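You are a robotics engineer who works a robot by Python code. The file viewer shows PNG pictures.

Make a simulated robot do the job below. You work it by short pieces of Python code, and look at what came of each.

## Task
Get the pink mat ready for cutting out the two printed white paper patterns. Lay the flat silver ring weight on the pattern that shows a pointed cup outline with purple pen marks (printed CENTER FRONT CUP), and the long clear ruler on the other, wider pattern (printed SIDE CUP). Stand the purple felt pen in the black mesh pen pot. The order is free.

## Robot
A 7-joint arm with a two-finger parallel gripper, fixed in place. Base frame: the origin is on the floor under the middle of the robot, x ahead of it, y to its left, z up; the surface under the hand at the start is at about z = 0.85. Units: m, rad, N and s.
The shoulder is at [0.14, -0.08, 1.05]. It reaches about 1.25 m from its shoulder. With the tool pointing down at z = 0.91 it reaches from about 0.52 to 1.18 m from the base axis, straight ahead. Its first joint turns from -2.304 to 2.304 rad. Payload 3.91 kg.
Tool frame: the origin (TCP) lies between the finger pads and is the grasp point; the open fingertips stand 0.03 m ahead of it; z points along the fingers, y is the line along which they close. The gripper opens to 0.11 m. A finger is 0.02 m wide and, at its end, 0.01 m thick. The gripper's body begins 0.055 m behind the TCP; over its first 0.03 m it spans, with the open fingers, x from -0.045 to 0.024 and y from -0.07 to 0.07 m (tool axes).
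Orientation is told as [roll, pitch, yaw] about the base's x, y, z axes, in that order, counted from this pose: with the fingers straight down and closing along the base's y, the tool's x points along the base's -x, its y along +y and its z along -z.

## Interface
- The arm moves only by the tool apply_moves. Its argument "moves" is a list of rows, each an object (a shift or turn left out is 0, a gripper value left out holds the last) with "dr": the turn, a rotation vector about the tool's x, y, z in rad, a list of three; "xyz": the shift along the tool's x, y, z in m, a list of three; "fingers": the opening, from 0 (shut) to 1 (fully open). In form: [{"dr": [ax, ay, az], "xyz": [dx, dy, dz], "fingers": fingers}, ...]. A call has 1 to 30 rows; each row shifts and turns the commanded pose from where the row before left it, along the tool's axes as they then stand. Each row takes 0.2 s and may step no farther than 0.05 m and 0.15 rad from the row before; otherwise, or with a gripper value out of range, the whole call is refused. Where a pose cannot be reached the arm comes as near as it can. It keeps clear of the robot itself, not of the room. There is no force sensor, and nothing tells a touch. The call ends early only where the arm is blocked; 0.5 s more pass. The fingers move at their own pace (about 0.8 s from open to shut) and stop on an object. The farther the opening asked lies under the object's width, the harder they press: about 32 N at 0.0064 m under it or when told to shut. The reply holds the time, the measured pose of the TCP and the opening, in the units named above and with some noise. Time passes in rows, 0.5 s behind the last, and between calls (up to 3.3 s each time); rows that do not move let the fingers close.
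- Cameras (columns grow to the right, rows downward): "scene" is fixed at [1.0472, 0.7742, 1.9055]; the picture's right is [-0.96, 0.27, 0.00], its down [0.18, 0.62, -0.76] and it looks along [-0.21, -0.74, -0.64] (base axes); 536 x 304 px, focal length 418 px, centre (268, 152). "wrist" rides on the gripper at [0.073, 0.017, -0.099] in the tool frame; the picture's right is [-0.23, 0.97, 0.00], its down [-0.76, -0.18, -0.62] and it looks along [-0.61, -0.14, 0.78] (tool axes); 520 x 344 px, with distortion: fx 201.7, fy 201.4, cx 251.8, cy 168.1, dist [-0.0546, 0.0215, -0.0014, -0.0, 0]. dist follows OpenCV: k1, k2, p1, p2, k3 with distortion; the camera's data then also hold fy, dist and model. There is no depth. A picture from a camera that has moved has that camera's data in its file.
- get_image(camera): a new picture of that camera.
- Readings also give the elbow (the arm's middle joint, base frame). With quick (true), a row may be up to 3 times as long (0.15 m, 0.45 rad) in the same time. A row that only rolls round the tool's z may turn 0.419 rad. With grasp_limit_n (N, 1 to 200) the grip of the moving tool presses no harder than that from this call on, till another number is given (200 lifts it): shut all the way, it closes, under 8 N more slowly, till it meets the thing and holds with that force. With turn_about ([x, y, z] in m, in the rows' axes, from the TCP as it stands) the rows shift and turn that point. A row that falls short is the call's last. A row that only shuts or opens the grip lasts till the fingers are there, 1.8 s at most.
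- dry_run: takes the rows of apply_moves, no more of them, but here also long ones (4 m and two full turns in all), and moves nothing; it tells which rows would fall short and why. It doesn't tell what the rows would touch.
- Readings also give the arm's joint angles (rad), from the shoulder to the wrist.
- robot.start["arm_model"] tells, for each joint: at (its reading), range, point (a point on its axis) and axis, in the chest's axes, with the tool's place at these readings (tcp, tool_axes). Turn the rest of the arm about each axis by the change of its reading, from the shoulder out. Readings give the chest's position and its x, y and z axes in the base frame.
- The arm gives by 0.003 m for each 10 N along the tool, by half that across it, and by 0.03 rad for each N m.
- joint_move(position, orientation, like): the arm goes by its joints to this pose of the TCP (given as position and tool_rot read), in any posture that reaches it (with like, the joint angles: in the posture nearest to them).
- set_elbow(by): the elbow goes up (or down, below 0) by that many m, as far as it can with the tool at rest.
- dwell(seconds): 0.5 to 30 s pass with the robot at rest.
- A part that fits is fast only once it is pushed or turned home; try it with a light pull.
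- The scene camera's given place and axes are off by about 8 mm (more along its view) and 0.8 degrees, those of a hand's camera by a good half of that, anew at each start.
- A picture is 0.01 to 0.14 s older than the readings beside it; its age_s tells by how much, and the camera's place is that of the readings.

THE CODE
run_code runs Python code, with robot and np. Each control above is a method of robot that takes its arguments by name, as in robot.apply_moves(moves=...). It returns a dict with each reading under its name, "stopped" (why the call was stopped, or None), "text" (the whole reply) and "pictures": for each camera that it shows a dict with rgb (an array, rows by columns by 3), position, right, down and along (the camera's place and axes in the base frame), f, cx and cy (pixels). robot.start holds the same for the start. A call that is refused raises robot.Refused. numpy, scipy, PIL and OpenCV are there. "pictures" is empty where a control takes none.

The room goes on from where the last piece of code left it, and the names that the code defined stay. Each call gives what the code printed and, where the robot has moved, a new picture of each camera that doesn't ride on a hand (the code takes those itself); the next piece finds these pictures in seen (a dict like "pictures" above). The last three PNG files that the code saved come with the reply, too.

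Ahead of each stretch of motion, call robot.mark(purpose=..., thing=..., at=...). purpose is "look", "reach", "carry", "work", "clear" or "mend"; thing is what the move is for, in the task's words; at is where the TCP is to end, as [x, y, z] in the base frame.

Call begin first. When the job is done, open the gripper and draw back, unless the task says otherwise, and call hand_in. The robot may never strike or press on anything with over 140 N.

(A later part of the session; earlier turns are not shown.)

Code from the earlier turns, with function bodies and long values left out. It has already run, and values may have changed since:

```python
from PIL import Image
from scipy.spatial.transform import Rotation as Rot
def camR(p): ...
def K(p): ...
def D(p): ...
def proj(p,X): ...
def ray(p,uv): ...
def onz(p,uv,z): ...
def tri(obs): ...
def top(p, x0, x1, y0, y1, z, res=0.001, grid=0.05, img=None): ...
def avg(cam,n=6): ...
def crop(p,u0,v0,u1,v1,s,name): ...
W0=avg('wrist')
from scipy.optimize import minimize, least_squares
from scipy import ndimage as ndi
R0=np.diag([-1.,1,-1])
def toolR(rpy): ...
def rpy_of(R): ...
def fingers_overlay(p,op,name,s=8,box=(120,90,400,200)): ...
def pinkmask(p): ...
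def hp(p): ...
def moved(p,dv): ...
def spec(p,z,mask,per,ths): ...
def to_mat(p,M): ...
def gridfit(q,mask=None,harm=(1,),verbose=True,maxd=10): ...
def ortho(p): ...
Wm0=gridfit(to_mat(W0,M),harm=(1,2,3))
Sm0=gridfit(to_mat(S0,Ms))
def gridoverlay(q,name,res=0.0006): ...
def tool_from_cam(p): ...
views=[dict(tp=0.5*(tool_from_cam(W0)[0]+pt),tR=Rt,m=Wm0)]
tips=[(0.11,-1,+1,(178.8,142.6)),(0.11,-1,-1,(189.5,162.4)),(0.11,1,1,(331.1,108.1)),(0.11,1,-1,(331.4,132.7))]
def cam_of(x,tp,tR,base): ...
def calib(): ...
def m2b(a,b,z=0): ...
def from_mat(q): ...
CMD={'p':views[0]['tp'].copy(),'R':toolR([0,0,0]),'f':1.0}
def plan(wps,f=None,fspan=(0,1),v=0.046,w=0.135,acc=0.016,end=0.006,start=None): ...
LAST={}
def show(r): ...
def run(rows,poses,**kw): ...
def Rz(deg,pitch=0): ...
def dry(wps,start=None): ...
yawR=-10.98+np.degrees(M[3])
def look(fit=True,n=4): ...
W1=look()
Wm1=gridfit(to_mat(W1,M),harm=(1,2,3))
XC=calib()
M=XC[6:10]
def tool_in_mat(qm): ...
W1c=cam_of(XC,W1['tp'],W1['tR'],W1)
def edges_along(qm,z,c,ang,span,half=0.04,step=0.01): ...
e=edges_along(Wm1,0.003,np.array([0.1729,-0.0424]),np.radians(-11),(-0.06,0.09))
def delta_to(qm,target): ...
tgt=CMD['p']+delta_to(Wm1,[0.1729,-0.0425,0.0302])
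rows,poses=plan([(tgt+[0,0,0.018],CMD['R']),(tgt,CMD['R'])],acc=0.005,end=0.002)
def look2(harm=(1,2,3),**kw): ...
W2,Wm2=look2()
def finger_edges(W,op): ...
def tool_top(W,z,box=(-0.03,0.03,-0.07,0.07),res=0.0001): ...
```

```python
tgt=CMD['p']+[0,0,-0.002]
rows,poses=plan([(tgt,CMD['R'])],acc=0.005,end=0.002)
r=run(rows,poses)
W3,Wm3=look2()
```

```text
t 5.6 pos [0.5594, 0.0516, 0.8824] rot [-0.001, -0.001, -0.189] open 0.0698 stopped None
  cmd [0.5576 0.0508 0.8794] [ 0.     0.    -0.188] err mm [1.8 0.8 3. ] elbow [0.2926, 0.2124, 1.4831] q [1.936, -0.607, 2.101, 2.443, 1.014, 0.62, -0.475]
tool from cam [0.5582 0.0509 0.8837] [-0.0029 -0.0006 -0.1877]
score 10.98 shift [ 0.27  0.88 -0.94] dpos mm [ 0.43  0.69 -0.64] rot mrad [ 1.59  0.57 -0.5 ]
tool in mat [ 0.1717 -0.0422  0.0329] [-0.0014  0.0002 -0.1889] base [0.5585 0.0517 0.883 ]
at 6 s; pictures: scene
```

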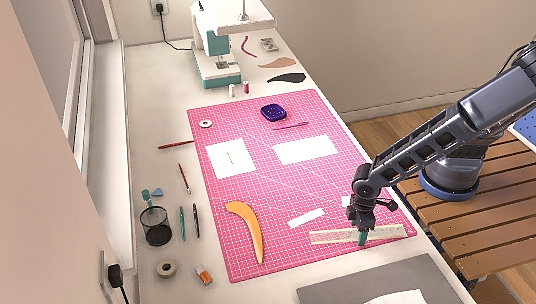

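```python
views.append(dict(tp=0.5*(W3['tp']+np.array(LAST['position'])),tR=Rot.from_matrix([W3['tR'],toolR(LAST['tool_rot'])]).mean().as_matrix(),m=Wm3))
q_=cam_of(XC,np.zeros(3),np.eye(3),W0)
edge_obs=[]
for op,(a,b,c,d) in ((0.11,(-0.28,-0.02,9.72,9.79)),(0.0699,(0.13,0.3,9.73,9.84))):
    for sg,e_,x_ in((-1,a,c),(1,b,d)):
        edge_obs.append((op,sg,proj(q_,[x_*1e-3,sg*(op/2+e_*1e-3),0.03])[0]))
def calib():
    def res(x):
        r=[x[:3]/0.004,x[3:6]/0.008]
        for v in views:
            q=to_mat(cam_of(x,v['tp'],v['tR'],W0),x[6:10])
            r.append((q['position']-v['m']['position'])/0.0008)
            r.append(Rot.from_matrix(camR(q).T@camR(v['m'])).as_rotvec()/0.0015)
        q=cam_of(x,np.zeros(3),np.eye(3),W0)
        for op,sy,uv in edge_obs:
            r.append((proj(q,[x[10],sy*(op/2+x[11]),0.03])[0]-uv)/0.3)
        for op,sy,sx,uv in tips:
            r.append((proj(q,[sx*x[10],sy*(op/2+x[11]),0.03])[0]-uv)/0.8)
        R=camR(Wm3).T@camR(q); r.append([((Wm3['position']-R@q['position'])[2]-0.03)/0.0002])
        return np.concatenate(r)
    s=least_squares(res,np.r_[np.zeros(6),M,0.0095,0],x_scale=0.001)
    print('cam d',np.round(s.x[:6]*1e3,2),'mat',np.round(s.x[6:10],4).tolist(),'hw,gap',np.round(s.x[10:],4),'cost',round(s.cost,1))
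    return s.x
XC=calib(); M=XC[6:10]
print(tool_in_mat(Wm3)[0])
robot.mark(purpose='reach',thing='long clear ruler',at=[0.559,0.0515,0.883])
rows,poses=plan([([CMD['p'][0],CMD['p'][1],0.8835],CMD['R'])],acc=0.02,end=0.01)
rows.append({'fingers':0.0})
r=run(rows,poses,grasp_limit_n=22)
W4,Wm4=look2()
crop(W4,0,0,520,344,3,'w.png')
```

```text
cam d [ 0.45 -1.72 -2.02 -5.49 -1.88 12.57] mat [0.3856, 0.0941, 0.853, 0.0001] hw,gap [0.0098 0.001 ] cost 3.4
[ 0.17305547 -0.04270342  0.03002266]
t 7.0 pos [0.5581, 0.051, 0.8824] rot [-0.001, 0.0, -0.187] open 0.0501 stopped None
  cmd [0.5576 0.0508 0.8835] [ 0.     0.    -0.188] err mm [ 0.5  0.2 -1.1] elbow [0.2923, 0.2122, 1.4808] q [1.934, -0.606, 2.101, 2.447, 1.014, 0.616, -0.476]
tool from cam [0.5573 0.0509 0.8829] [-0.0041 -0.0008 -0.1873]
score 11.32 shift [ 0.49  0.11 -0.39] dpos mm [ 0.46 -0.14 -0.07] rot mrad [ 1.9  -0.37 -0.11]
tool in mat [ 0.1722 -0.0432  0.0299] [-0.0021 -0.0008 -0.1876] base [0.5578 0.0509 0.8828]
at 7 s; pictures: scene, w.png
```

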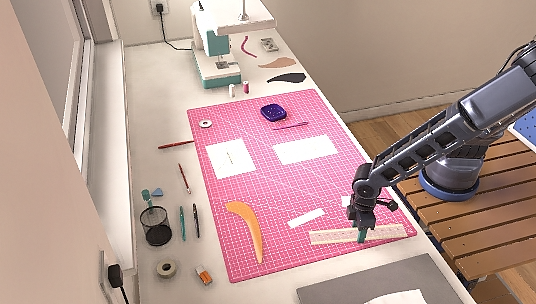

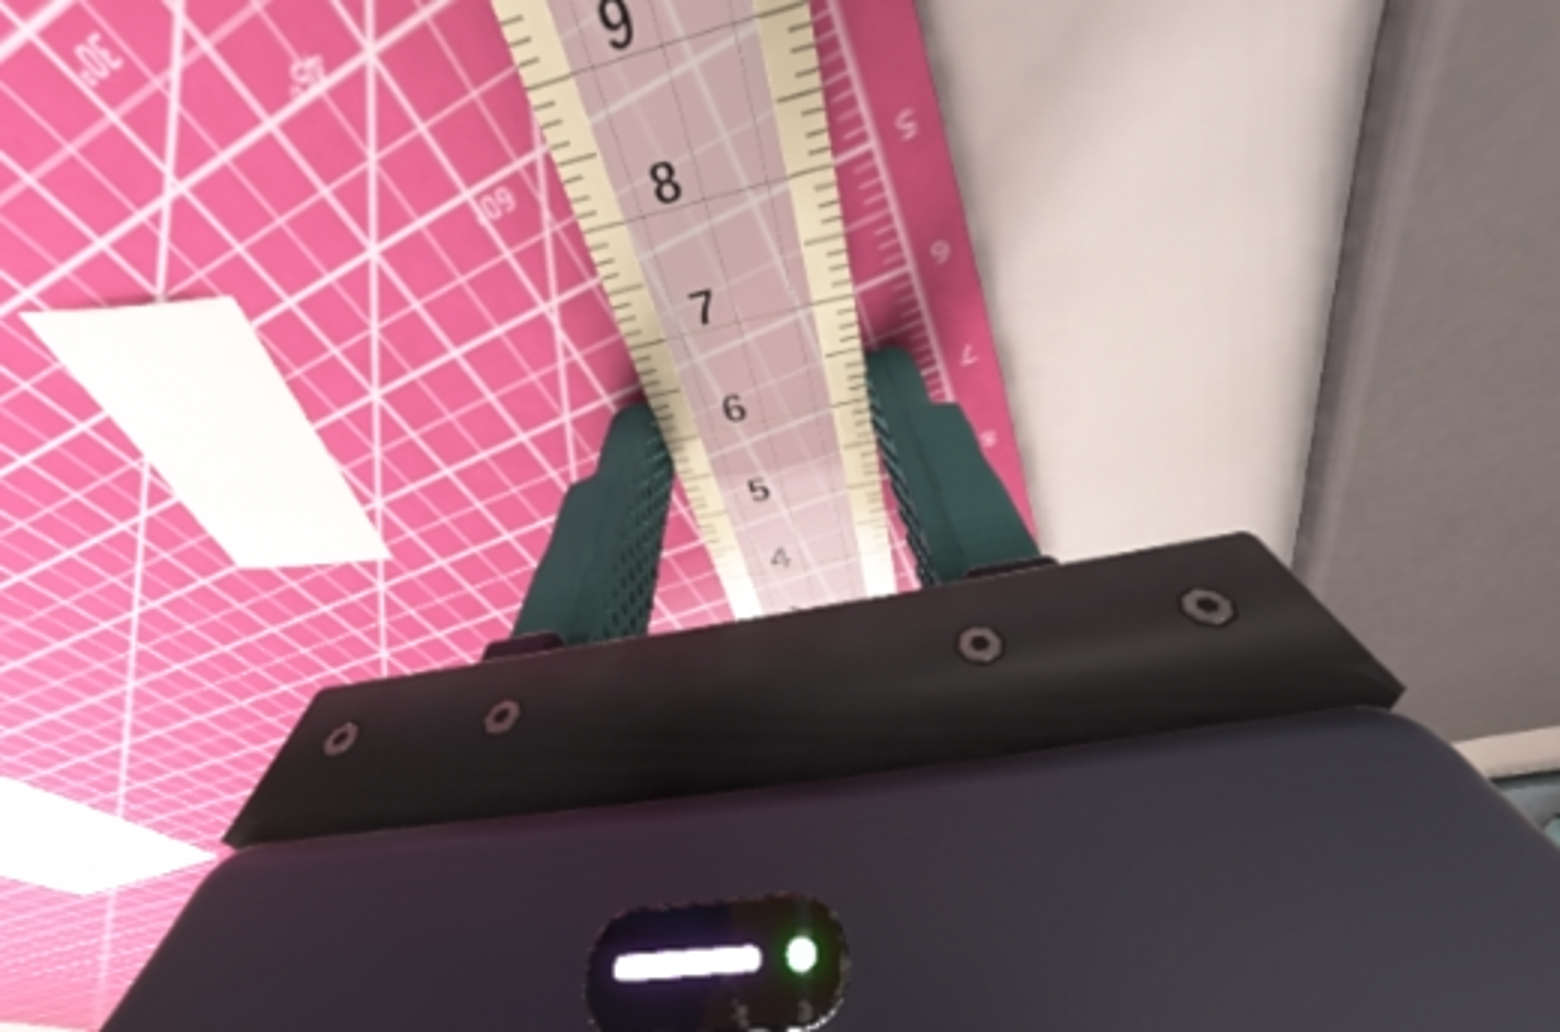

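```python
AM=robot.start['arm_model']; CH=np.array([0.1404,-0.0004,1.0484])
def fk(q):
    R=np.eye(3); t=np.zeros(3); pts=[];axs=[]
    for i in range(7):
        p=R@np.array(AM['point'][i])+t; a=R@np.array(AM['axis'][i]); a/=np.linalg.norm(a)
        pts.append(p+CH); axs.append(a)
        Ri=Rot.from_rotvec(a*(q[i]-AM['at'][i])).as_matrix()
        R,t=Ri@R,Ri@(t-p)+p
    return R@np.array(AM['tcp'])+t+CH,R@np.array(AM['tool_axes']).T,np.array(pts),np.array(axs)
def track(q,poses):
    q=np.array(q,float); out=[]
    for p,R in poses:
        for _ in range(20):
            tp,tR,pts,axs=fk(q)
            e=np.r_[p-tp,Rot.from_matrix(R@tR.T).as_rotvec()]
            J=np.vstack([np.cross(axs,tp-pts).T,axs.T])
            q+=0.5*J.T@np.linalg.solve(J@J.T+1e-4*np.eye(6),e)
        out.append((q.copy(),fk(q)[2]))
    return out
Sb=from_mat(Sm0)
# lamp: cone of rays behind its lower front edge; distance of arm points to all places it could be
lp=[]
for z in np.arange(1.16,1.7,0.01):
    a,b=onz(Sb,[(216,35),(276,28)],z)
    for u in np.linspace(0,1,8):
        for dy in np.arange(0,0.7,0.03): lp.append(a+(b-a)*u-[0,dy,0])
from scipy.spatial import cKDTree
LT=cKDTree(np.array(lp))
def lampclear(pts):
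    L=np.vstack([np.linspace(pts[i],pts[j],15) for i,j in((1,3),(3,5),(5,6))]); d,i=LT.query(L); k=np.argmin(d)
    return round(d[k],3),np.round(LT.data[i[k]],2)
print(fk(LAST['joint angles'])[0],fk(LAST['joint angles'])[2][3])
sc_=m2b(0.478,-0.5256); yawS=-86.6+np.degrees(M[3]); p0=CMD['p'].copy()
rows,poses=plan([(p0+[0,0,0.06],CMD['R']),([sc_[0],sc_[1],0.943],Rz(yawS)),([sc_[0],sc_[1],0.905],Rz(yawS))],v=0.042,acc=0.009,end=0.004)
print(len(rows))
for q,pts in track(LAST['joint angles'],poses)[::3]: print(np.round(q,2),np.round(pts[3],2),lampclear(pts))
print(robot.dry_run(moves=rows)['text'])
```

```text
[0.55802327 0.05090068 0.88158677] [0.29235875 0.21116545 1.48032145]
20
[ 1.91 -0.59  2.07  2.45  0.98  0.63 -0.45] [0.28 0.21 1.49] (np.float64(0.464), array([ 0.77, -0.13,  1.49]))
[ 1.88 -0.56  1.9   2.4   0.85  0.74 -0.33] [0.27 0.19 1.5 ] (np.float64(0.407), array([ 0.76, -0.17,  1.47]))
[ 2.18 -0.67  1.93  2.28  0.9   0.83 -0.29] [0.37 0.18 1.46] (np.float64(0.331), array([ 0.75, -0.21,  1.45]))
[ 2.44 -0.79  1.95  2.1   0.95  0.95 -0.16] [0.47 0.15 1.42] (np.float64(0.269), array([ 0.73, -0.26,  1.43]))
[ 2.66 -0.92  1.96  1.88  0.99  1.08  0.04] [0.55 0.09 1.36] (np.float64(0.227), array([ 0.73, -0.28,  1.42]))
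[ 2.86 -1.04  1.97  1.63  1.02  1.2   0.29] [0.61 0.01 1.31] (np.float64(0.199), array([ 0.84, -0.48,  1.33]))
[ 2.93 -1.11  1.99  1.55  1.06  1.21  0.37] [ 0.63 -0.02  1.27] (np.float64(0.214), array([ 0.86, -0.52,  1.31]))
would fall short: row 10, 11, 12, 13, 14, 15, 16, 17, 18, 19 (row 10: joint 1 at its end (1 is at the shoulder); short by 0.036 m and 0.087 rad; another posture of the arm reaches the last pose)
at 7 s; pictures: scene
```

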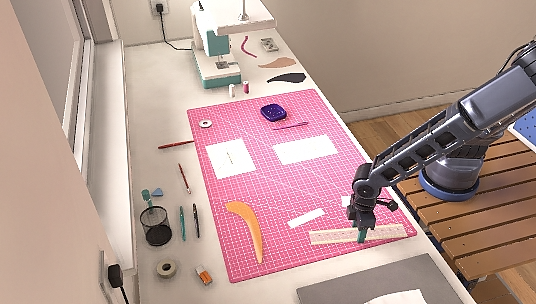

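```python
RNG=np.array(AM['range'])
def ik(p,R,q0,fix=None):
    def res(q):
        tp,tR,_,_=fk(q); r=np.r_[(tp-p)*100,Rot.from_matrix(R@tR.T).as_rotvec()*30,0.01*(q-q0)]
        if fix: r=np.r_[r,10*(q[fix[0]]-fix[1])]
        return r
    s=least_squares(res,np.clip(q0,RNG[:,0]+1e-3,RNG[:,1]-1e-3),bounds=(RNG[:,0],RNG[:,1])); return s.x,np.abs(s.fun[:6]).max()
qa=track(LAST['joint angles'],[(p0+[0,0,0.06],CMD['R'])])[-1][0]; print(np.round(qa,2))
pb=np.array([sc_[0],sc_[1],0.935]); Rb=Rz(yawS)
for q3 in (-0.3,0,0.3,0.6,0.9,1.2):
    qb,e=ik(pb,Rb,np.array([0.45,0.9,q3,1.5,0,0.7,1.0]),fix=(2,q3))
    path=[fk(qa+(qb-qa)*u) for u in np.linspace(0,1,11)]
    pa=path[0][0]; d=(pb-pa)/np.linalg.norm(pb-pa)
    dev=[np.linalg.norm(np.cross(x[0]-pa,d)) for x in path]; tilt=[np.degrees(np.arccos(-x[1][2,2].clip(-1,1))) for x in path]
    print(q3,np.round(qb,2),'e',round(e,3),'dev',round(max(dev),3),'tilt',round(max(tilt)),'elbow',np.round(path[-1][2][3],2),'lamp',min(lampclear(x[2])[0] for x in path))
    print('   ',[np.round(x[0],2).tolist() for x in path[1:-1]])
```

```text
[ 1.77 -0.53  1.9   2.43  0.82  0.71 -0.32]
-0.3 [ 0.25  0.74 -0.3   1.54  0.26  0.9   0.87] e 0.0 dev 0.285 tilt 33 elbow [ 0.52 -0.19  1.42] lamp 0.052
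    [[0.61, 0.05, 1.04], [0.65, 0.03, 1.12], [0.68, -0.02, 1.18], [0.72, -0.08, 1.22], [0.75, -0.15, 1.22], [0.79, -0.22, 1.18], [0.82, -0.28, 1.13], [0.84, -0.34, 1.06], [0.85, -0.39, 0.99]]
0 [ 0.45  0.72 -0.    1.54  0.    0.88  1.06] e 0.0 dev 0.286 tilt 29 elbow [ 0.49 -0.25  1.42] lamp 0.045
    [[0.61, 0.05, 1.03], [0.65, 0.03, 1.11], [0.68, -0.01, 1.17], [0.71, -0.07, 1.21], [0.75, -0.13, 1.22], [0.78, -0.2, 1.2], [0.81, -0.27, 1.15], [0.84, -0.33, 1.08], [0.85, -0.38, 1.01]]
0.3 [ 0.65  0.74  0.3   1.54 -0.26  0.9   1.25] e 0.0 dev 0.284 tilt 25 elbow [ 0.46 -0.31  1.42] lamp 0.04
    [[0.61, 0.05, 1.02], [0.64, 0.03, 1.1], [0.68, -0.0, 1.16], [0.71, -0.06, 1.2], [0.74, -0.12, 1.22], [0.78, -0.19, 1.2], [0.81, -0.26, 1.16], [0.83, -0.33, 1.1], [0.85, -0.38, 1.02]]
0.6 [ 0.84  0.81  0.6   1.54 -0.52  0.96  1.43] e 0.0 dev 0.279 tilt 22 elbow [ 0.44 -0.37  1.4 ] lamp 0.038
    [[0.6, 0.05, 1.02], [0.64, 0.04, 1.09], [0.67, 0.0, 1.15], [0.7, -0.05, 1.2], [0.73, -0.11, 1.21], [0.77, -0.18, 1.2], [0.8, -0.26, 1.17], [0.83, -0.32, 1.11], [0.85, -0.38, 1.03]]
0.9 [ 1.01  0.93  0.9   1.54 -0.79  1.07  1.6 ] e 0.0 dev 0.275 tilt 18 elbow [ 0.41 -0.44  1.35] lamp 0.033
    [[0.6, 0.06, 1.02], [0.63, 0.04, 1.09], [0.66, 0.01, 1.15], [0.69, -0.04, 1.19], [0.72, -0.1, 1.21], [0.75, -0.18, 1.2], [0.79, -0.25, 1.17], [0.82, -0.32, 1.11], [0.85, -0.38, 1.03]]
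1.2 [ 1.13  1.11  1.2   1.54 -1.07  1.25  1.75] e 0.0 dev 0.275 tilt 15 elbow [ 0.39 -0.51  1.27] lamp 0.028
    [[0.59, 0.06, 1.02], [0.62, 0.05, 1.08], [0.64, 0.02, 1.15], [0.67, -0.03, 1.19], [0.7, -0.1, 1.21], [0.74, -0.17, 1.21], [0.77, -0.25, 1.18], [0.81, -0.32, 1.12], [0.84, -0.38, 1.04]]
at 7 s; pictures: none, as the robot has not moved
```

```python
def track(q,poses):
    q=np.array(q,float); out=[]
    pp,RR=fk(q)[:2]
    for p1,R1 in poses:
        dr=Rot.from_matrix(R1@RR.T).as_rotvec()
        for u in (0.25,.5,.75,1):
            p=pp+(p1-pp)*u; R=Rot.from_rotvec(dr*u).as_matrix()@RR
            for _ in range(6):
                tp,tR,pts,axs=fk(q)
                e=np.r_[p-tp,Rot.from_matrix(R@tR.T).as_rotvec()]
                J=np.vstack([np.cross(axs,tp-pts).T,axs.T])
                dq=J.T@np.linalg.solve(J@J.T+1e-4*np.eye(6),e)
                lim=((q+dq>RNG[:,1])|(q+dq<RNG[:,0]))
                if lim.any():
                    J[:,lim]=0; dq=J.T@np.linalg.solve(J@J.T+1e-4*np.eye(6),e)
                q=np.clip(q+dq,RNG[:,0],RNG[:,1])
        pp,RR=p1,R1
        out.append((q.copy(),fk(q)[2],np.linalg.norm(fk(q)[0]-p1)))
    return out
cands={}
for mid in ([0.58,-0.2,1.03],[0.55,-0.2,1.07],[0.52,-0.2,1.07],[0.52,-0.2,1.11],[0.49,-0.2,1.08],[0.55,-0.2,1.14],[0.5,-0.25,1.12]):
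    rows,poses=plan([(p0+[0,0,0.08],CMD['R']),(mid,Rz(-40)),([sc_[0],sc_[1],0.945],Rz(yawS)),([sc_[0],sc_[1],0.905],Rz(yawS))],v=0.046,acc=0.012,end=0.004)
    T=track(LAST['joint angles'],poses); cands[tuple(mid)]=(rows,poses)
    print(mid,len(rows),'err',round(max(t[2] for t in T),3),'qend',np.round(T[-1][0],2),'lamp',min(lampclear(t[1])[0] for t in T))
    print('    ',robot.dry_run(moves=rows)['text'])
```

```text
[0.58, -0.2, 1.03] 20 err 0.023 qend [ 1.08  1.05  1.05  1.55  2.16 -1.14 -1.43] lamp 0.102
     would fall short: row 10, 11, 12, 13, 14, 15, 16, 17, 18, 19, 20 (row 10: joint 1 at its end (1 is at the shoulder); short by 0.019 m and 0.052 rad; another posture of the arm reaches the last pose)
[0.55, -0.2, 1.07] 21 err 0.045 qend [ 0.98  0.93  0.84  1.55 -0.78  1.02  1.59] lamp 0.091
     would fall short: row 11, 12, 13, 14, 15, 16, 17, 18, 19, 20, 21 (row 11: joint 1 at its end (1 is at the shoulder); short by 0.022 m and 0.052 rad; another posture of the arm reaches the last pose)
[0.52, -0.2, 1.07] 21 err 0.245 qend [ 1.02  0.98  0.92  1.55  2.29 -1.06 -1.5 ] lamp 0.094
     every row is in reach
[0.52, -0.2, 1.11] 22 err 0.096 qend [ 1.16  1.69  1.82  1.55 -1.7   1.82  1.86] lamp 0.154
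     every row is in reach
[0.49, -0.2, 1.08] 22 err 0.609 qend [ 0.73  1.62  1.96  2.32 -1.33  2.01 -3.  ] lamp 0.18
     every row is in reach
[0.55, -0.2, 1.14] 22 err 0.023 qend [ 0.92  0.89  0.74  1.55 -0.69  0.97  1.54] lamp 0.087
     every row is in reach
[0.5, -0.25, 1.12] 23 err 0.0 qend [ 1.06  1.02  1.01  1.55 -0.94  1.11  1.69] lamp 0.097
     every row is in reach
at 7 s; pictures: scene
```

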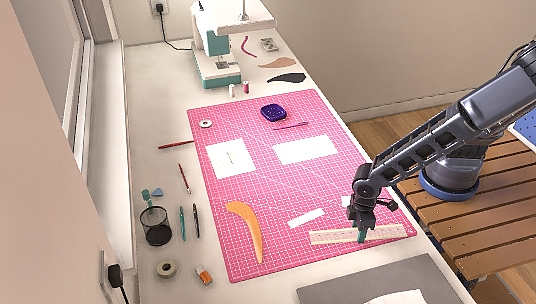

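```python
st0={'p':views[0]['tp'],'R':R0}
_,ps=plan([([0.5565,0.0484,0.985],Rz(yawR)),([0.5565,0.0484,0.92],Rz(yawR))],start=st0)
print('first move predicted',np.round(track(AM['at'],ps)[-1][0],2),'real [1.936, -0.478, 2.108, 2.435, 0.777, 0.599, -0.267]')
for mid in ([0.5,-0.25,1.12],[0.51,-0.22,1.14]):
    rows,poses=plan([(p0+[0,0,0.09],CMD['R']),(mid,Rz(-40)),([sc_[0],sc_[1],0.945],Rz(yawS)),([sc_[0],sc_[1],0.905],Rz(yawS))],v=0.044,acc=0.011,end=0.004)
    T=track(LAST['joint angles'],poses); cands[tuple(mid)]=(rows,poses)
    print(mid,len(rows),robot.dry_run(moves=rows)['text'])
    for (q,pts,e),(p,R) in zip(T,poses): print('  ',np.round(p,2),np.round(q,2),np.round(pts[3],2),round(e,3),lampclear(pts)[0])
```

```text
first move predicted [ 1.95 -0.45  2.13  2.44  0.74  0.58 -0.23] real [1.936, -0.478, 2.108, 2.435, 0.777, 0.599, -0.267]
[0.5, -0.25, 1.12] 24 every row is in reach
   [0.56 0.05 0.89] [ 1.91 -0.59  2.07  2.45  0.98  0.63 -0.45] [0.28 0.21 1.49] 0.0 0.464
   [0.56 0.05 0.91] [ 1.85 -0.57  2.    2.44  0.92  0.66 -0.4 ] [0.26 0.2  1.5 ] 0.0 0.454
   [0.56 0.04 0.94] [ 1.78 -0.53  1.9   2.43  0.83  0.71 -0.33] [0.24 0.19 1.51] 0.0 0.435
   [0.55 0.02 0.98] [ 1.69 -0.49  1.75  2.43  0.73  0.76 -0.26] [0.22 0.17 1.52] 0.0 0.404
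   [ 0.55 -0.01  1.  ] [ 1.64 -0.46  1.62  2.44  0.67  0.8  -0.23] [0.2  0.16 1.53] 0.0 0.373
   [ 0.54 -0.05  1.02] [ 1.63 -0.44  1.5   2.45  0.62  0.83 -0.23] [0.2  0.15 1.54] 0.0 0.346
   [ 0.53 -0.09  1.04] [ 1.62 -0.44  1.39  2.45  0.58  0.86 -0.23] [0.2  0.14 1.54] 0.0 0.321
   [ 0.52 -0.13  1.06] [ 1.64 -0.43  1.3   2.44  0.54  0.9  -0.24] [0.2  0.13 1.54] 0.0 0.297
   [ 0.52 -0.16  1.08] [ 1.67 -0.43  1.22  2.42  0.51  0.94 -0.24] [0.2  0.13 1.55] 0.0 0.275
   [ 0.51 -0.2   1.1 ] [ 1.72 -0.42  1.17  2.39  0.47  0.97 -0.24] [0.21 0.11 1.55] 0.0 0.254
   [ 0.52 -0.24  1.11] [ 1.85 -0.38  1.23  2.34  0.43  0.98 -0.19] [0.23 0.09 1.56] 0.0 0.226
   [ 0.55 -0.27  1.1 ] [ 2.08 -0.33  1.46  2.28  0.41  0.94 -0.08] [0.26 0.05 1.56] 0.0 0.193
   [ 0.58 -0.29  1.08] [ 2.22 -0.47  1.55  2.22  0.61  0.92 -0.22] [0.32 0.09 1.53] 0.025 0.168
   [ 0.62 -0.31  1.06] [ 1.6   0.63  1.48  2.15 -0.74  1.06  1.24] [ 0.18 -0.4   1.48] 0.0 0.147
   [ 0.65 -0.33  1.05] [ 1.49  0.66  1.36  2.08 -0.76  1.05  1.31] [ 0.21 -0.42  1.47] 0.0 0.135
   [ 0.69 -0.35  1.03] [ 1.39  0.7   1.27  2.   -0.79  1.06  1.38] [ 0.25 -0.43  1.45] 0.0 0.123
   [ 0.73 -0.36  1.01] [ 1.31  0.75  1.19  1.92 -0.81  1.06  1.44] [ 0.28 -0.44  1.43] 0.0 0.112
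   [ 0.76 -0.38  0.99] [ 1.23  0.8   1.12  1.83 -0.83  1.07  1.5 ] [ 0.31 -0.45  1.41] 0.0 0.103
   [ 0.8  -0.4   0.98] [ 1.16  0.85  1.07  1.73 -0.84  1.09  1.55] [ 0.34 -0.45  1.39] 0.0 0.097
   [ 0.83 -0.41  0.96] [ 1.11  0.9   1.02  1.64 -0.85  1.1   1.6 ] [ 0.37 -0.46  1.37] 0.0 0.094
   [ 0.85 -0.43  0.95] [ 1.07  0.94  0.99  1.57 -0.86  1.11  1.63] [ 0.39 -0.46  1.35] 0.0 0.095
   [ 0.86 -0.43  0.93] [ 1.04  0.97  0.97  1.55 -0.87  1.1   1.65] [ 0.4  -0.46  1.33] 0.0 0.103
   [ 0.86 -0.43  0.91] [ 1.04  0.99  0.96  1.55 -0.88  1.09  1.65] [ 0.41 -0.46  1.33] 0.0 0.11
   [ 0.86 -0.43  0.9 ] [ 1.03  0.99  0.95  1.55 -0.89  1.08  1.66] [ 0.41 -0.46  1.32] 0.0 0.113
[0.51, -0.22, 1.14] 24 every row is in reach
   [0.56 0.05 0.89] [ 1.91 -0.59  2.07  2.45  0.98  0.63 -0.45] [0.28 0.21 1.49] 0.0 0.464
   [0.56 0.05 0.91] [ 1.85 -0.57  2.    2.44  0.92  0.66 -0.4 ] [0.26 0.2  1.5 ] 0.0 0.454
   [0.56 0.05 0.94] [ 1.78 -0.53  1.9   2.43  0.83  0.71 -0.33] [0.24 0.19 1.51] 0.0 0.435
   [0.55 0.03 0.98] [ 1.69 -0.49  1.75  2.43  0.73  0.76 -0.26] [0.21 0.17 1.52] 0.0 0.404
   [ 0.55 -0.    1.01] [ 1.63 -0.46  1.61  2.43  0.66  0.81 -0.22] [0.2  0.16 1.53] 0.0 0.371
   [ 0.54 -0.04  1.03] [ 1.59 -0.45  1.48  2.44  0.61  0.85 -0.2 ] [0.19 0.15 1.54] 0.0 0.343
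   [ 0.53 -0.08  1.05] [ 1.58 -0.45  1.36  2.43  0.57  0.9  -0.2 ] [0.19 0.14 1.54] 0.0 0.316
   [ 0.53 -0.11  1.08] [ 1.59 -0.45  1.26  2.42  0.54  0.95 -0.2 ] [0.19 0.14 1.54] 0.0 0.29
   [ 0.52 -0.15  1.1 ] [ 1.61 -0.45  1.18  2.39  0.5   0.99 -0.2 ] [0.19 0.14 1.54] 0.0 0.267
   [ 0.52 -0.19  1.12] [ 1.67 -0.44  1.13  2.36  0.47  1.03 -0.19] [0.2  0.13 1.55] 0.0 0.245
   [ 0.54 -0.23  1.12] [ 1.81 -0.39  1.22  2.3   0.43  1.02 -0.11] [0.23 0.1  1.55] 0.0 0.213
   [ 0.57 -0.25  1.11] [ 2.04 -0.35  1.45  2.25  0.42  0.98 -0.01] [0.26 0.06 1.56] 0.0 0.182
   [ 0.6  -0.27  1.09] [ 2.23 -0.41  1.62  2.19  0.52  0.95 -0.03] [0.31 0.06 1.54] 0.011 0.158
   [ 0.63 -0.29  1.07] [ 1.37  0.33  1.11  2.13 -0.38  0.9   0.94] [ 0.22 -0.26  1.55] 0.0 0.141
   [ 0.67 -0.31  1.05] [ 1.26  0.41  1.02  2.06 -0.45  0.91  1.07] [ 0.25 -0.3   1.53] 0.0 0.13
   [ 0.7  -0.33  1.03] [ 1.17  0.49  0.94  1.98 -0.5   0.92  1.16] [ 0.28 -0.32  1.51] 0.0 0.117
   [ 0.73 -0.35  1.02] [ 1.1   0.56  0.87  1.9  -0.54  0.93  1.25] [ 0.31 -0.34  1.49] 0.0 0.107
   [ 0.77 -0.37  1.  ] [ 1.04  0.63  0.82  1.82 -0.56  0.94  1.32] [ 0.34 -0.36  1.47] 0.0 0.098
   [ 0.8  -0.39  0.98] [ 0.99  0.7   0.77  1.73 -0.58  0.96  1.38] [ 0.37 -0.37  1.44] 0.0 0.09
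   [ 0.83 -0.41  0.96] [ 0.94  0.76  0.73  1.64 -0.59  0.97  1.43] [ 0.4  -0.38  1.42] 0.0 0.087
   [ 0.85 -0.42  0.95] [ 0.91  0.81  0.7   1.57 -0.59  0.98  1.46] [ 0.42 -0.39  1.4 ] 0.0 0.086
   [ 0.86 -0.43  0.93] [ 0.89  0.84  0.68  1.55 -0.6   0.97  1.48] [ 0.43 -0.39  1.38] 0.0 0.094
   [ 0.86 -0.43  0.91] [ 0.89  0.86  0.67  1.55 -0.61  0.96  1.49] [ 0.44 -0.4   1.38] 0.0 0.1
   [ 0.86 -0.43  0.9 ] [ 0.88  0.87  0.67  1.55 -0.62  0.95  1.5 ] [ 0.44 -0.4   1.37] 0.0 0.103
at 7 s; pictures: scene
```

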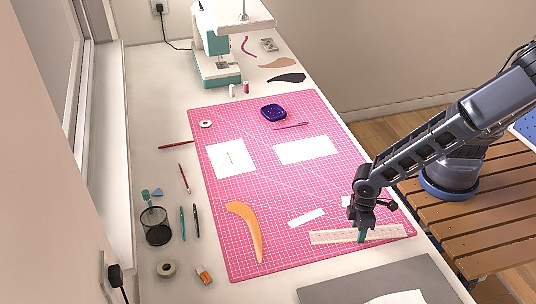

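```python
for zl in (0.95,0.99):
  qa=track(LAST['joint angles'],[([p0[0],p0[1],zl],CMD['R'])])[-1][0]
  for pb,yw in (([0.66,-0.30,1.02],-60),([0.70,-0.33,1.0],-70),([0.74,-0.36,1.0],-75),([0.78,-0.38,1.0],-80),([0.864,-0.43,1.0],-86)):
    pb=np.array(pb)
    for q3 in (0.6,1.0):
        qb,e=ik(pb,Rz(yw),np.array([0.8,0.6,q3,1.8,-.5,0.9,1.0]),fix=(2,q3))
        path=[fk(qa+(qb-qa)*u) for u in np.linspace(0,1,11)]
        pa=path[0][0]; d=(pb-pa)/np.linalg.norm(pb-pa)
        dev=[np.linalg.norm(np.cross(x[0]-pa,d)) for x in path]; tilt=[np.degrees(np.arccos(-x[1][2,2].clip(-1,1))) for x in path]
        print(zl,pb,q3,np.round(qb,2),'dev',round(max(dev),3),'zmax',round(max(x[0][2] for x in path),2),'tilt',round(max(tilt)),'lamp',min(lampclear(x[2])[0] for x in path))
print()
for mid in ([0.47,-0.36,1.06],[0.47,-0.36,1.10],[0.45,-0.36,1.05],[0.46,-0.40,1.08]):
    rows,poses=plan([(p0+[0,0,0.08],CMD['R']),(mid,Rz(-50)),([sc_[0],sc_[1],0.945],Rz(yawS)),([sc_[0],sc_[1],0.905],Rz(yawS))],v=0.046,acc=0.011,end=0.004)
    T=track(LAST['joint angles'],poses); Q=np.array([t[0] for t in T])
    print(mid,len(rows),'err',round(max(t[2] for t in T),3),'maxdq',np.round(abs(np.diff(Q,axis=0)).max(),2),'qend',np.round(T[-1][0],2),'lamp',min(lampclear(t[1])[0] for t in T))
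```

```text
0.95 [ 0.66 -0.3   1.02] 0.6 [ 0.92  0.32  0.6   2.11 -0.26  0.78  0.89] dev 0.138 zmax 1.12 tilt 11 lamp 0.161
0.95 [ 0.66 -0.3   1.02] 1.0 [ 1.23  0.44  1.    2.11 -0.5   0.85  1.12] dev 0.124 zmax 1.11 tilt 7 lamp 0.16
0.95 [ 0.7  -0.33  1.  ] 0.6 [ 0.91  0.43  0.6   2.01 -0.34  0.79  1.1 ] dev 0.163 zmax 1.13 tilt 13 lamp 0.138
0.95 [ 0.7  -0.33  1.  ] 1.0 [ 1.2   0.58  1.    2.01 -0.63  0.9   1.36] dev 0.15 zmax 1.12 tilt 8 lamp 0.137
0.95 [ 0.74 -0.36  1.  ] 0.6 [ 0.91  0.51  0.6   1.9  -0.37  0.85  1.19] dev 0.185 zmax 1.15 tilt 15 lamp 0.105
0.95 [ 0.74 -0.36  1.  ] 1.0 [ 1.18  0.66  1.    1.9  -0.68  0.97  1.45] dev 0.175 zmax 1.14 tilt 10 lamp 0.104
0.95 [ 0.78 -0.38  1.  ] 0.6 [ 0.89  0.58  0.6   1.78 -0.4   0.9   1.29] dev 0.207 zmax 1.17 tilt 16 lamp 0.077
0.95 [ 0.78 -0.38  1.  ] 1.0 [ 1.14  0.74  1.    1.78 -0.72  1.03  1.53] dev 0.199 zmax 1.17 tilt 12 lamp 0.076
0.95 [ 0.864 -0.43   1.   ] 0.6 [ 0.84  0.74  0.6   1.51 -0.46  1.04  1.38] dev 0.262 zmax 1.23 tilt 20 lamp 0.022
0.95 [ 0.864 -0.43   1.   ] 1.0 [ 1.05  0.9   1.    1.51 -0.79  1.18  1.59] dev 0.258 zmax 1.22 tilt 16 lamp 0.018
0.99 [ 0.66 -0.3   1.02] 0.6 [ 0.92  0.32  0.6   2.11 -0.26  0.78  0.89] dev 0.118 zmax 1.12 tilt 10 lamp 0.161
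0.99 [ 0.66 -0.3   1.02] 1.0 [ 1.23  0.44  1.    2.11 -0.5   0.85  1.12] dev 0.104 zmax 1.11 tilt 5 lamp 0.16
0.99 [ 0.7  -0.33  1.  ] 0.6 [ 0.91  0.43  0.6   2.01 -0.34  0.79  1.1 ] dev 0.14 zmax 1.13 tilt 11 lamp 0.138
0.99 [ 0.7  -0.33  1.  ] 1.0 [ 1.2   0.58  1.    2.01 -0.63  0.9   1.36] dev 0.127 zmax 1.12 tilt 7 lamp 0.137
0.99 [ 0.74 -0.36  1.  ] 0.6 [ 0.91  0.51  0.6   1.9  -0.37  0.85  1.19] dev 0.161 zmax 1.15 tilt 13 lamp 0.106
0.99 [ 0.74 -0.36  1.  ] 1.0 [ 1.18  0.66  1.    1.9  -0.68  0.97  1.45] dev 0.149 zmax 1.14 tilt 8 lamp 0.105
0.99 [ 0.78 -0.38  1.  ] 0.6 [ 0.89  0.58  0.6   1.78 -0.4   0.9   1.29] dev 0.181 zmax 1.17 tilt 14 lamp 0.08
0.99 [ 0.78 -0.38  1.  ] 1.0 [ 1.14  0.74  1.    1.78 -0.72  1.03  1.53] dev 0.17 zmax 1.16 tilt 9 lamp 0.079
0.99 [ 0.864 -0.43   1.   ] 0.6 [ 0.84  0.74  0.6   1.51 -0.46  1.04  1.38] dev 0.231 zmax 1.22 tilt 18 lamp 0.021
0.99 [ 0.864 -0.43   1.   ] 1.0 [ 1.05  0.9   1.    1.51 -0.79  1.18  1.59] dev 0.225 zmax 1.21 tilt 13 lamp 0.023

[0.47, -0.36, 1.06] 25 err 0.0 maxdq 0.86 qend [ 0.92  0.89  0.73  1.55 -0.68  0.97  1.53] lamp 0.088
[0.47, -0.36, 1.1] 25 err 0.0 maxdq 0.65 qend [ 0.9   0.87  0.69  1.55 -0.64  0.96  1.51] lamp 0.085
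[0.45, -0.36, 1.05] 25 err 0.0 maxdq 0.68 qend [ 0.88  0.87  0.67  1.55 -0.62  0.95  1.5 ] lamp 0.087
[0.46, -0.4, 1.08] 26 err 0.0 maxdq 0.54 qend [ 0.89  0.87  0.68  1.55 -0.63  0.95  1.5 ] lamp 0.086
at 7 s; pictures: none, as the robot has not moved
```

```python
robot.mark(purpose='carry',thing='long clear ruler',at=[float(sc_[0]),float(sc_[1]),0.884])
rows,poses=plan([(p0+[0,0,0.03],CMD['R']),([p0[0],p0[1]-0.01,0.975],CMD['R'])],acc=0.008,end=0.003)
r=run(rows,poses)
W5,Wm5=look2()
crop(W5,0,0,520,344,3,'w.png')
Image.fromarray(np.hstack([tool_top(W4,0.027,(-0.07,0.07,-0.04,0.04),0.00015),tool_top(W5,0.027,(-0.07,0.07,-0.04,0.04),0.00015)])).save('f1.png')
```

```text
t 9.0 pos [0.558, 0.0403, 0.9742] rot [-0.001, 0.0, -0.187] open 0.05 stopped None
  cmd [0.5576 0.0408 0.975 ] [ 0.     0.    -0.188] err mm [ 0.4 -0.5 -0.8] elbow [0.2152, 0.1797, 1.518] q [1.698, -0.501, 1.791, 2.416, 0.75, 0.759, -0.284]
tool from cam [0.557  0.0404 0.9735] [-0.0021 -0.0004 -0.1867]
score 18.15 shift [0.81 0.61 0.89] dpos mm [0.69 0.43 1.08] rot mrad [ 0.82 -0.44  0.08]
tool in mat [ 0.1721 -0.0532  0.1216] [-0.0012 -0.0007 -0.1867] base [0.5577 0.041  0.9745]
at 9 s; pictures: scene, w.png, f1.png
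```

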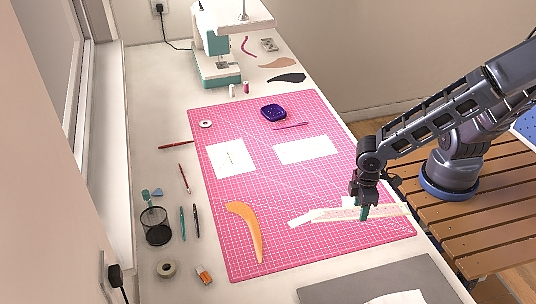

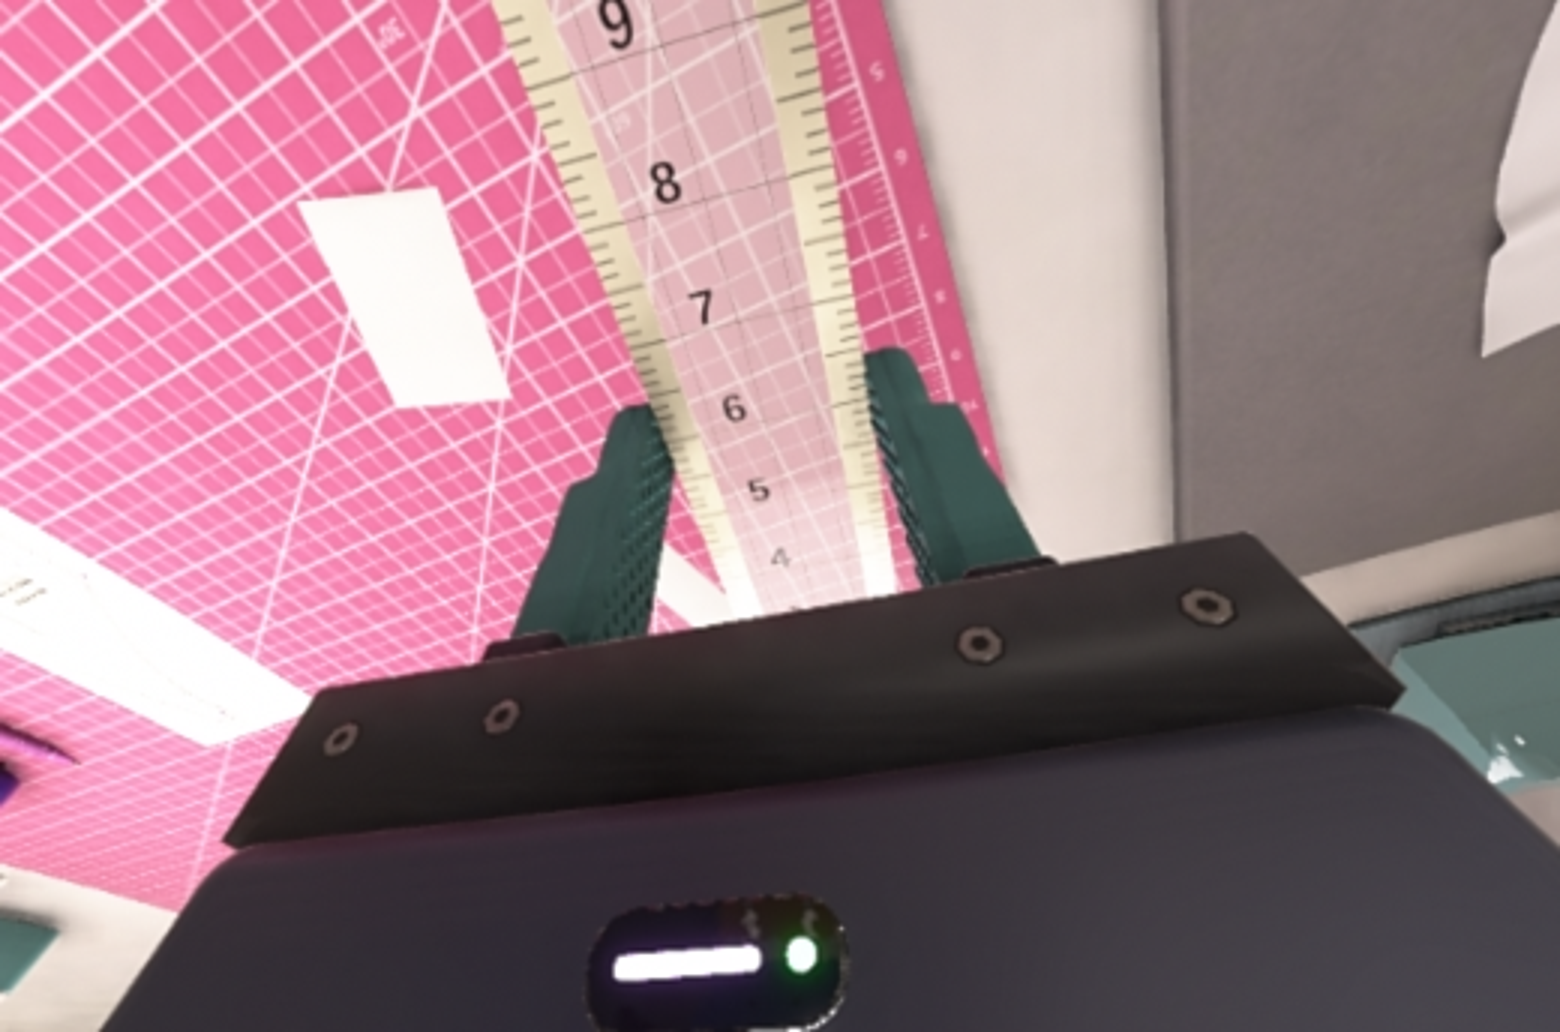

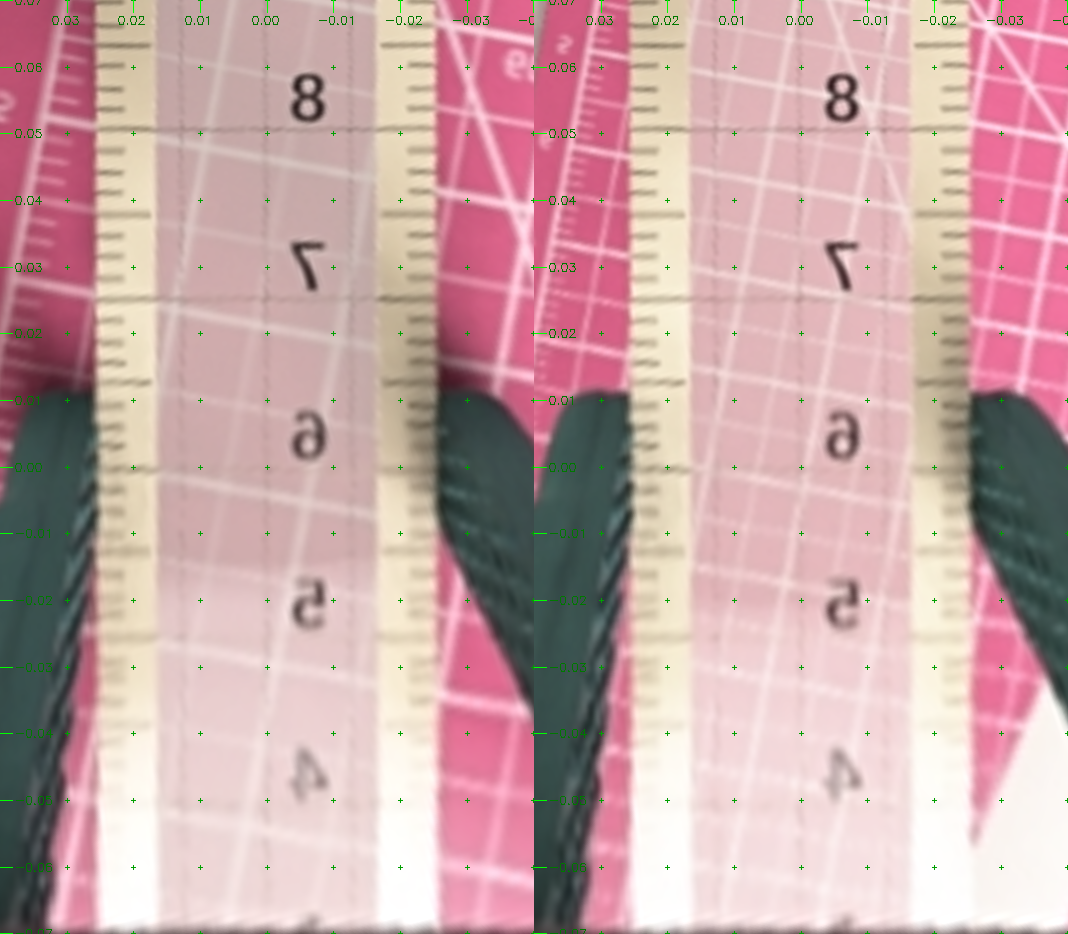

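```python
pb=np.array([0.72,-0.345,1.0]); Rb=Rz(-73)
qb,e=ik(pb,Rb,np.array([1.2,0.6,1.0,1.95,-.65,0.93,1.4]),fix=(2,1.0))
r=robot.joint_move(position=pb.tolist(),orientation=rpy_of(Rb).tolist(),like=qb.tolist())
CMD['p'],CMD['R']=pb,Rb
show(r)
if r['stopped'] is None and r['opening']>0.045 and np.linalg.norm(np.array(r['position'])-pb)<0.006:
    rows,poses=plan([([sc_[0],sc_[1],0.945],Rz(yawS)),([sc_[0],sc_[1],0.905],Rz(yawS))],v=0.04,acc=0.011,end=0.004)
    T=track(LAST['joint angles'],poses); print('lamp',min(lampclear(t[1])[0] for t in T),len(rows))
    r=run(rows,poses)
W6,Wm6=look2()
crop(W6,0,0,520,344,3,'w.png')
Image.fromarray(top(Wm6,0.33,0.66,-0.85,-0.35,0,res=0.0004,grid=0.05)).save('tw.png')
```

```text
Traceback (most recent call last):
  File "code20", line 4, in <module>
    r=robot.joint_move(position=pb.tolist(),orientation=rpy_of(Rb).tolist(),like=qb.tolist())
Refused: it found no way there; nothing moved
at 9 s; pictures: scene
```

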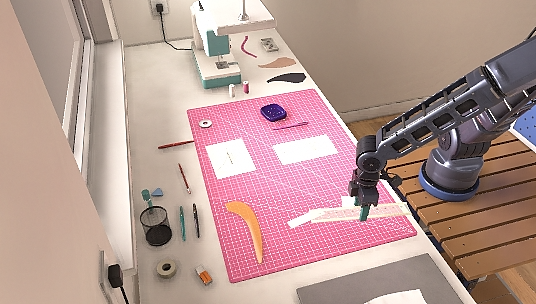

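```python
done=False
for pb,yw,q3 in (([0.72,-0.345,1.0],-73,0.6),([0.68,-0.31,1.01],-65,0.6),([0.68,-0.31,1.01],-65,1.0),([0.64,-0.28,1.02],-55,0.6),([0.64,-0.28,1.02],-55,1.0)):
    pb=np.array(pb); Rb=Rz(yw)
    qb,e=ik(pb,Rb,np.array([1.0,0.5,q3,1.95,-.5,0.9,1.2]),fix=(2,q3))
    try:
        r=robot.joint_move(position=[float(x) for x in pb],orientation=[0.0,0.0,float(np.radians(yw))],like=[float(x) for x in qb])
        done=True; print('went',pb,np.round(qb,2)); break
    except robot.Refused as ex: print(pb,np.round(qb,2),ex)
if done:
    CMD['p'],CMD['R']=pb,Rb
    show(r)
    if r['stopped'] is None and r['opening']>0.045 and np.linalg.norm(np.array(r['position'])-pb)<0.006:
        rows,poses=plan([([sc_[0],sc_[1],0.945],Rz(yawS)),([sc_[0],sc_[1],0.905],Rz(yawS))],v=0.04,acc=0.011,end=0.004)
        T=track(LAST['joint angles'],poses); lc=min(lampclear(t[1])[0] for t in T); print('lamp',lc,len(rows))
        if lc>0.08: r=run(rows,poses)
    W6,Wm6=look2()
    crop(W6,0,0,520,344,3,'w.png')
    Image.fromarray(top(Wm6,0.33,0.66,-0.85,-0.35,0,res=0.0004,grid=0.05)).save('tw.png')
```

```text
[ 0.72  -0.345  1.   ] [ 0.91  0.47  0.6   1.96 -0.36  0.82  1.16] it found no way there; nothing moved
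[ 0.68 -0.31  1.01] [ 0.91  0.37  0.6   2.07 -0.3   0.78  1.01] it found no way there; nothing moved
[ 0.68 -0.31  1.01] [ 1.21  0.51  1.    2.07 -0.57  0.87  1.25] it found no way there; nothing moved
[ 0.64 -0.28  1.02] [ 0.91  0.28  0.6   2.17 -0.23  0.76  0.8 ] it found no way there; nothing moved
[ 0.64 -0.28  1.02] [ 1.23  0.39  1.    2.17 -0.45  0.81  1.01] it found no way there; nothing moved
at 9 s; pictures: scene
```

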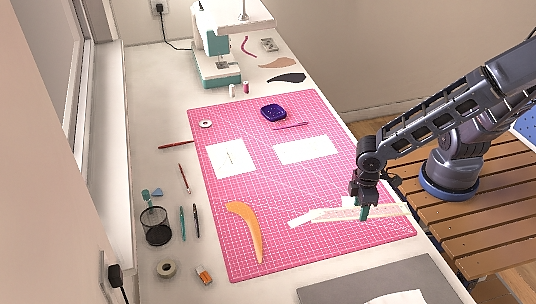

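```python
import time
PT=np.array(AM['point']); AX=np.array(AM['axis']); AX/=np.linalg.norm(AX,axis=1,keepdims=True); AT=np.array(AM['at'])
KK=np.array([[[0,-a[2],a[1]],[a[2],0,-a[0]],[-a[1],a[0],0]] for a in AX]); KK2=KK@KK; TCP0=np.array(AM['tcp']); TA=np.array(AM['tool_axes']).T
def fk(q):
    d=np.array(q)-AT; Rs=np.eye(3)+np.sin(d)[:,None,None]*KK+(1-np.cos(d))[:,None,None]*KK2
    R=np.eye(3); t=np.zeros(3); pts=np.empty((7,3)); axs=np.empty((7,3))
    for i in range(7):
        pts[i]=R@PT[i]+t; axs[i]=R@AX[i]; Rn=R@Rs[i]; t=pts[i]-Rn@PT[i]; R=Rn
    return R@TCP0+t+CH,R@TA,pts+CH,axs
def track(q,poses,sub=8):
    q=np.array(q,float); out=[]; pp,RR=fk(q)[:2]
    for p1,R1 in poses:
        dr=Rot.from_matrix(R1@RR.T).as_rotvec()
        Rs=Rot.from_rotvec(np.outer(np.arange(1,sub+1)/sub,dr)).as_matrix()@RR
        for k in range(sub):
            p=pp+(p1-pp)*(k+1)/sub; R=Rs[k]
            for _ in range(2):
                tp,tR,pts,axs=fk(q); E=R@tR.T
                e=np.r_[p-tp,0.5*np.array([E[2,1]-E[1,2],E[0,2]-E[2,0],E[1,0]-E[0,1]])]
                J=np.vstack([np.cross(axs,tp-pts).T,axs.T])
                dq=J.T@np.linalg.solve(J@J.T+1e-4*np.eye(6),e)
                lim=((q+dq>RNG[:,1])|(q+dq<RNG[:,0]))
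                if lim.any():
                    J[:,lim]=0; dq=J.T@np.linalg.solve(J@J.T+1e-4*np.eye(6),e)
                dq*=min(1,0.06/max(abs(dq).max(),1e-9))
                q=np.clip(q+dq,RNG[:,0],RNG[:,1])
        pp,RR=p1,R1; f=fk(q)
        out.append((q.copy(),f[2],np.linalg.norm(f[0]-p1)))
    return out
res=[]; t0=time.time()
for x in (0.42,0.45,0.48):
  for y in (-0.26,-0.31,-0.36,-0.41):
    for z in (1.02,1.06,1.10,1.15):
        rows,poses=plan([([x,y,z],Rz(-50)),([sc_[0],sc_[1],0.945],Rz(yawS)),([sc_[0],sc_[1],0.905],Rz(yawS))],v=0.04,acc=0.011,end=0.004)
        T=track(LAST['joint angles'],poses); Q=np.array([t[0] for t in T])
        res.append((round(abs(np.diff(Q,axis=0)).max(),2),round(max(t[2] for t in T),3),len(rows),(x,y,z),round(Q[:,0].max(),2),round(Q[:,3].max(),2),round(Q[:,5].min(),2),np.round(Q[-1],2).tolist()))
for a in sorted(res)[:25]: print(*a)
print(time.time()-t0)
```

```text
0.18 0.302 24 (0.45, -0.26, 1.02) 2.24 2.55 0.75 [2.24, -0.96, 1.59, 2.09, 1.13, 1.15, 0.2]
0.19 0.302 23 (0.48, -0.26, 1.02) 2.24 2.51 0.76 [2.24, -0.94, 1.6, 2.09, 1.12, 1.13, 0.2]
0.19 0.308 23 (0.48, -0.26, 1.06) 2.23 2.49 0.76 [2.23, -0.95, 1.56, 2.1, 1.12, 1.16, 0.2]
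0.2 0.305 24 (0.48, -0.26, 1.1) 2.24 2.47 0.76 [2.24, -0.85, 1.61, 2.09, 1.06, 1.07, 0.21]
0.21 0.301 24 (0.42, -0.26, 1.02) 2.25 2.56 0.74 [2.25, -1.02, 1.58, 2.1, 1.15, 1.19, 0.23]
0.21 0.301 25 (0.42, -0.26, 1.06) 2.25 2.56 0.76 [2.25, -1.03, 1.55, 2.09, 1.17, 1.22, 0.2]
0.21 0.302 24 (0.45, -0.26, 1.06) 2.25 2.53 0.76 [2.25, -0.97, 1.59, 2.09, 1.12, 1.16, 0.25]
0.22 0.31 25 (0.48, -0.26, 1.15) 2.23 2.46 0.77 [2.23, -0.87, 1.59, 2.1, 1.06, 1.1, 0.23]
0.23 0.302 25 (0.45, -0.26, 1.1) 2.25 2.5 0.76 [2.25, -0.9, 1.59, 2.08, 1.09, 1.11, 0.2]
0.23 0.303 25 (0.48, -0.31, 1.15) 2.25 2.46 0.77 [2.25, -0.89, 1.58, 2.09, 1.08, 1.12, 0.21]
0.24 0.302 25 (0.45, -0.31, 1.1) 2.25 2.5 0.76 [2.25, -0.93, 1.59, 2.08, 1.1, 1.14, 0.24]
0.24 0.317 26 (0.42, -0.26, 1.15) 2.22 2.5 0.76 [2.22, -0.89, 1.56, 2.1, 1.07, 1.12, 0.24]
0.25 0.3 25 (0.42, -0.31, 1.02) 2.25 2.57 0.69 [2.25, -0.87, 1.6, 2.09, 1.07, 1.08, 0.19]
0.25 0.302 24 (0.48, -0.31, 1.06) 2.25 2.49 0.76 [2.25, -0.91, 1.58, 2.09, 1.1, 1.12, 0.2]
0.25 0.303 24 (0.48, -0.31, 1.02) 2.24 2.5 0.75 [2.24, -0.96, 1.6, 2.09, 1.11, 1.15, 0.26]
0.25 0.304 26 (0.48, -0.36, 1.15) 2.25 2.46 0.76 [2.25, -0.94, 1.56, 2.09, 1.11, 1.16, 0.21]
0.25 0.306 25 (0.42, -0.26, 1.1) 2.24 2.54 0.76 [2.24, -0.96, 1.6, 2.09, 1.11, 1.16, 0.27]
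0.25 0.312 26 (0.45, -0.26, 1.15) 2.23 2.48 0.77 [2.23, -0.89, 1.56, 2.09, 1.08, 1.11, 0.22]
0.26 0.304 26 (0.45, -0.31, 1.15) 2.25 2.48 0.76 [2.25, -0.86, 1.61, 2.08, 1.05, 1.08, 0.24]
0.27 0.307 24 (0.48, -0.31, 1.1) 2.24 2.47 0.76 [2.24, -0.91, 1.56, 2.1, 1.09, 1.13, 0.2]
0.28 0.305 24 (0.48, -0.36, 1.02) 2.24 2.5 0.72 [2.24, -0.93, 1.56, 2.09, 1.11, 1.15, 0.18]
0.3 0.302 25 (0.48, -0.36, 1.06) 2.25 2.48 0.76 [2.25, -0.97, 1.55, 2.08, 1.13, 1.18, 0.19]
0.3 0.307 26 (0.42, -0.31, 1.1) 2.24 2.53 0.76 [2.24, -0.95, 1.55, 2.09, 1.12, 1.17, 0.21]
0.3 0.315 27 (0.42, -0.31, 1.15) 2.22 2.5 0.76 [2.22, -0.87, 1.55, 2.1, 1.07, 1.11, 0.22]
0.31 0.307 25 (0.45, -0.31, 1.06) 2.24 2.52 0.76 [2.24, -0.84, 1.6, 2.1, 1.05, 1.06, 0.21]
8.608802795410156
at 9 s; pictures: none, as the robot has not moved
```

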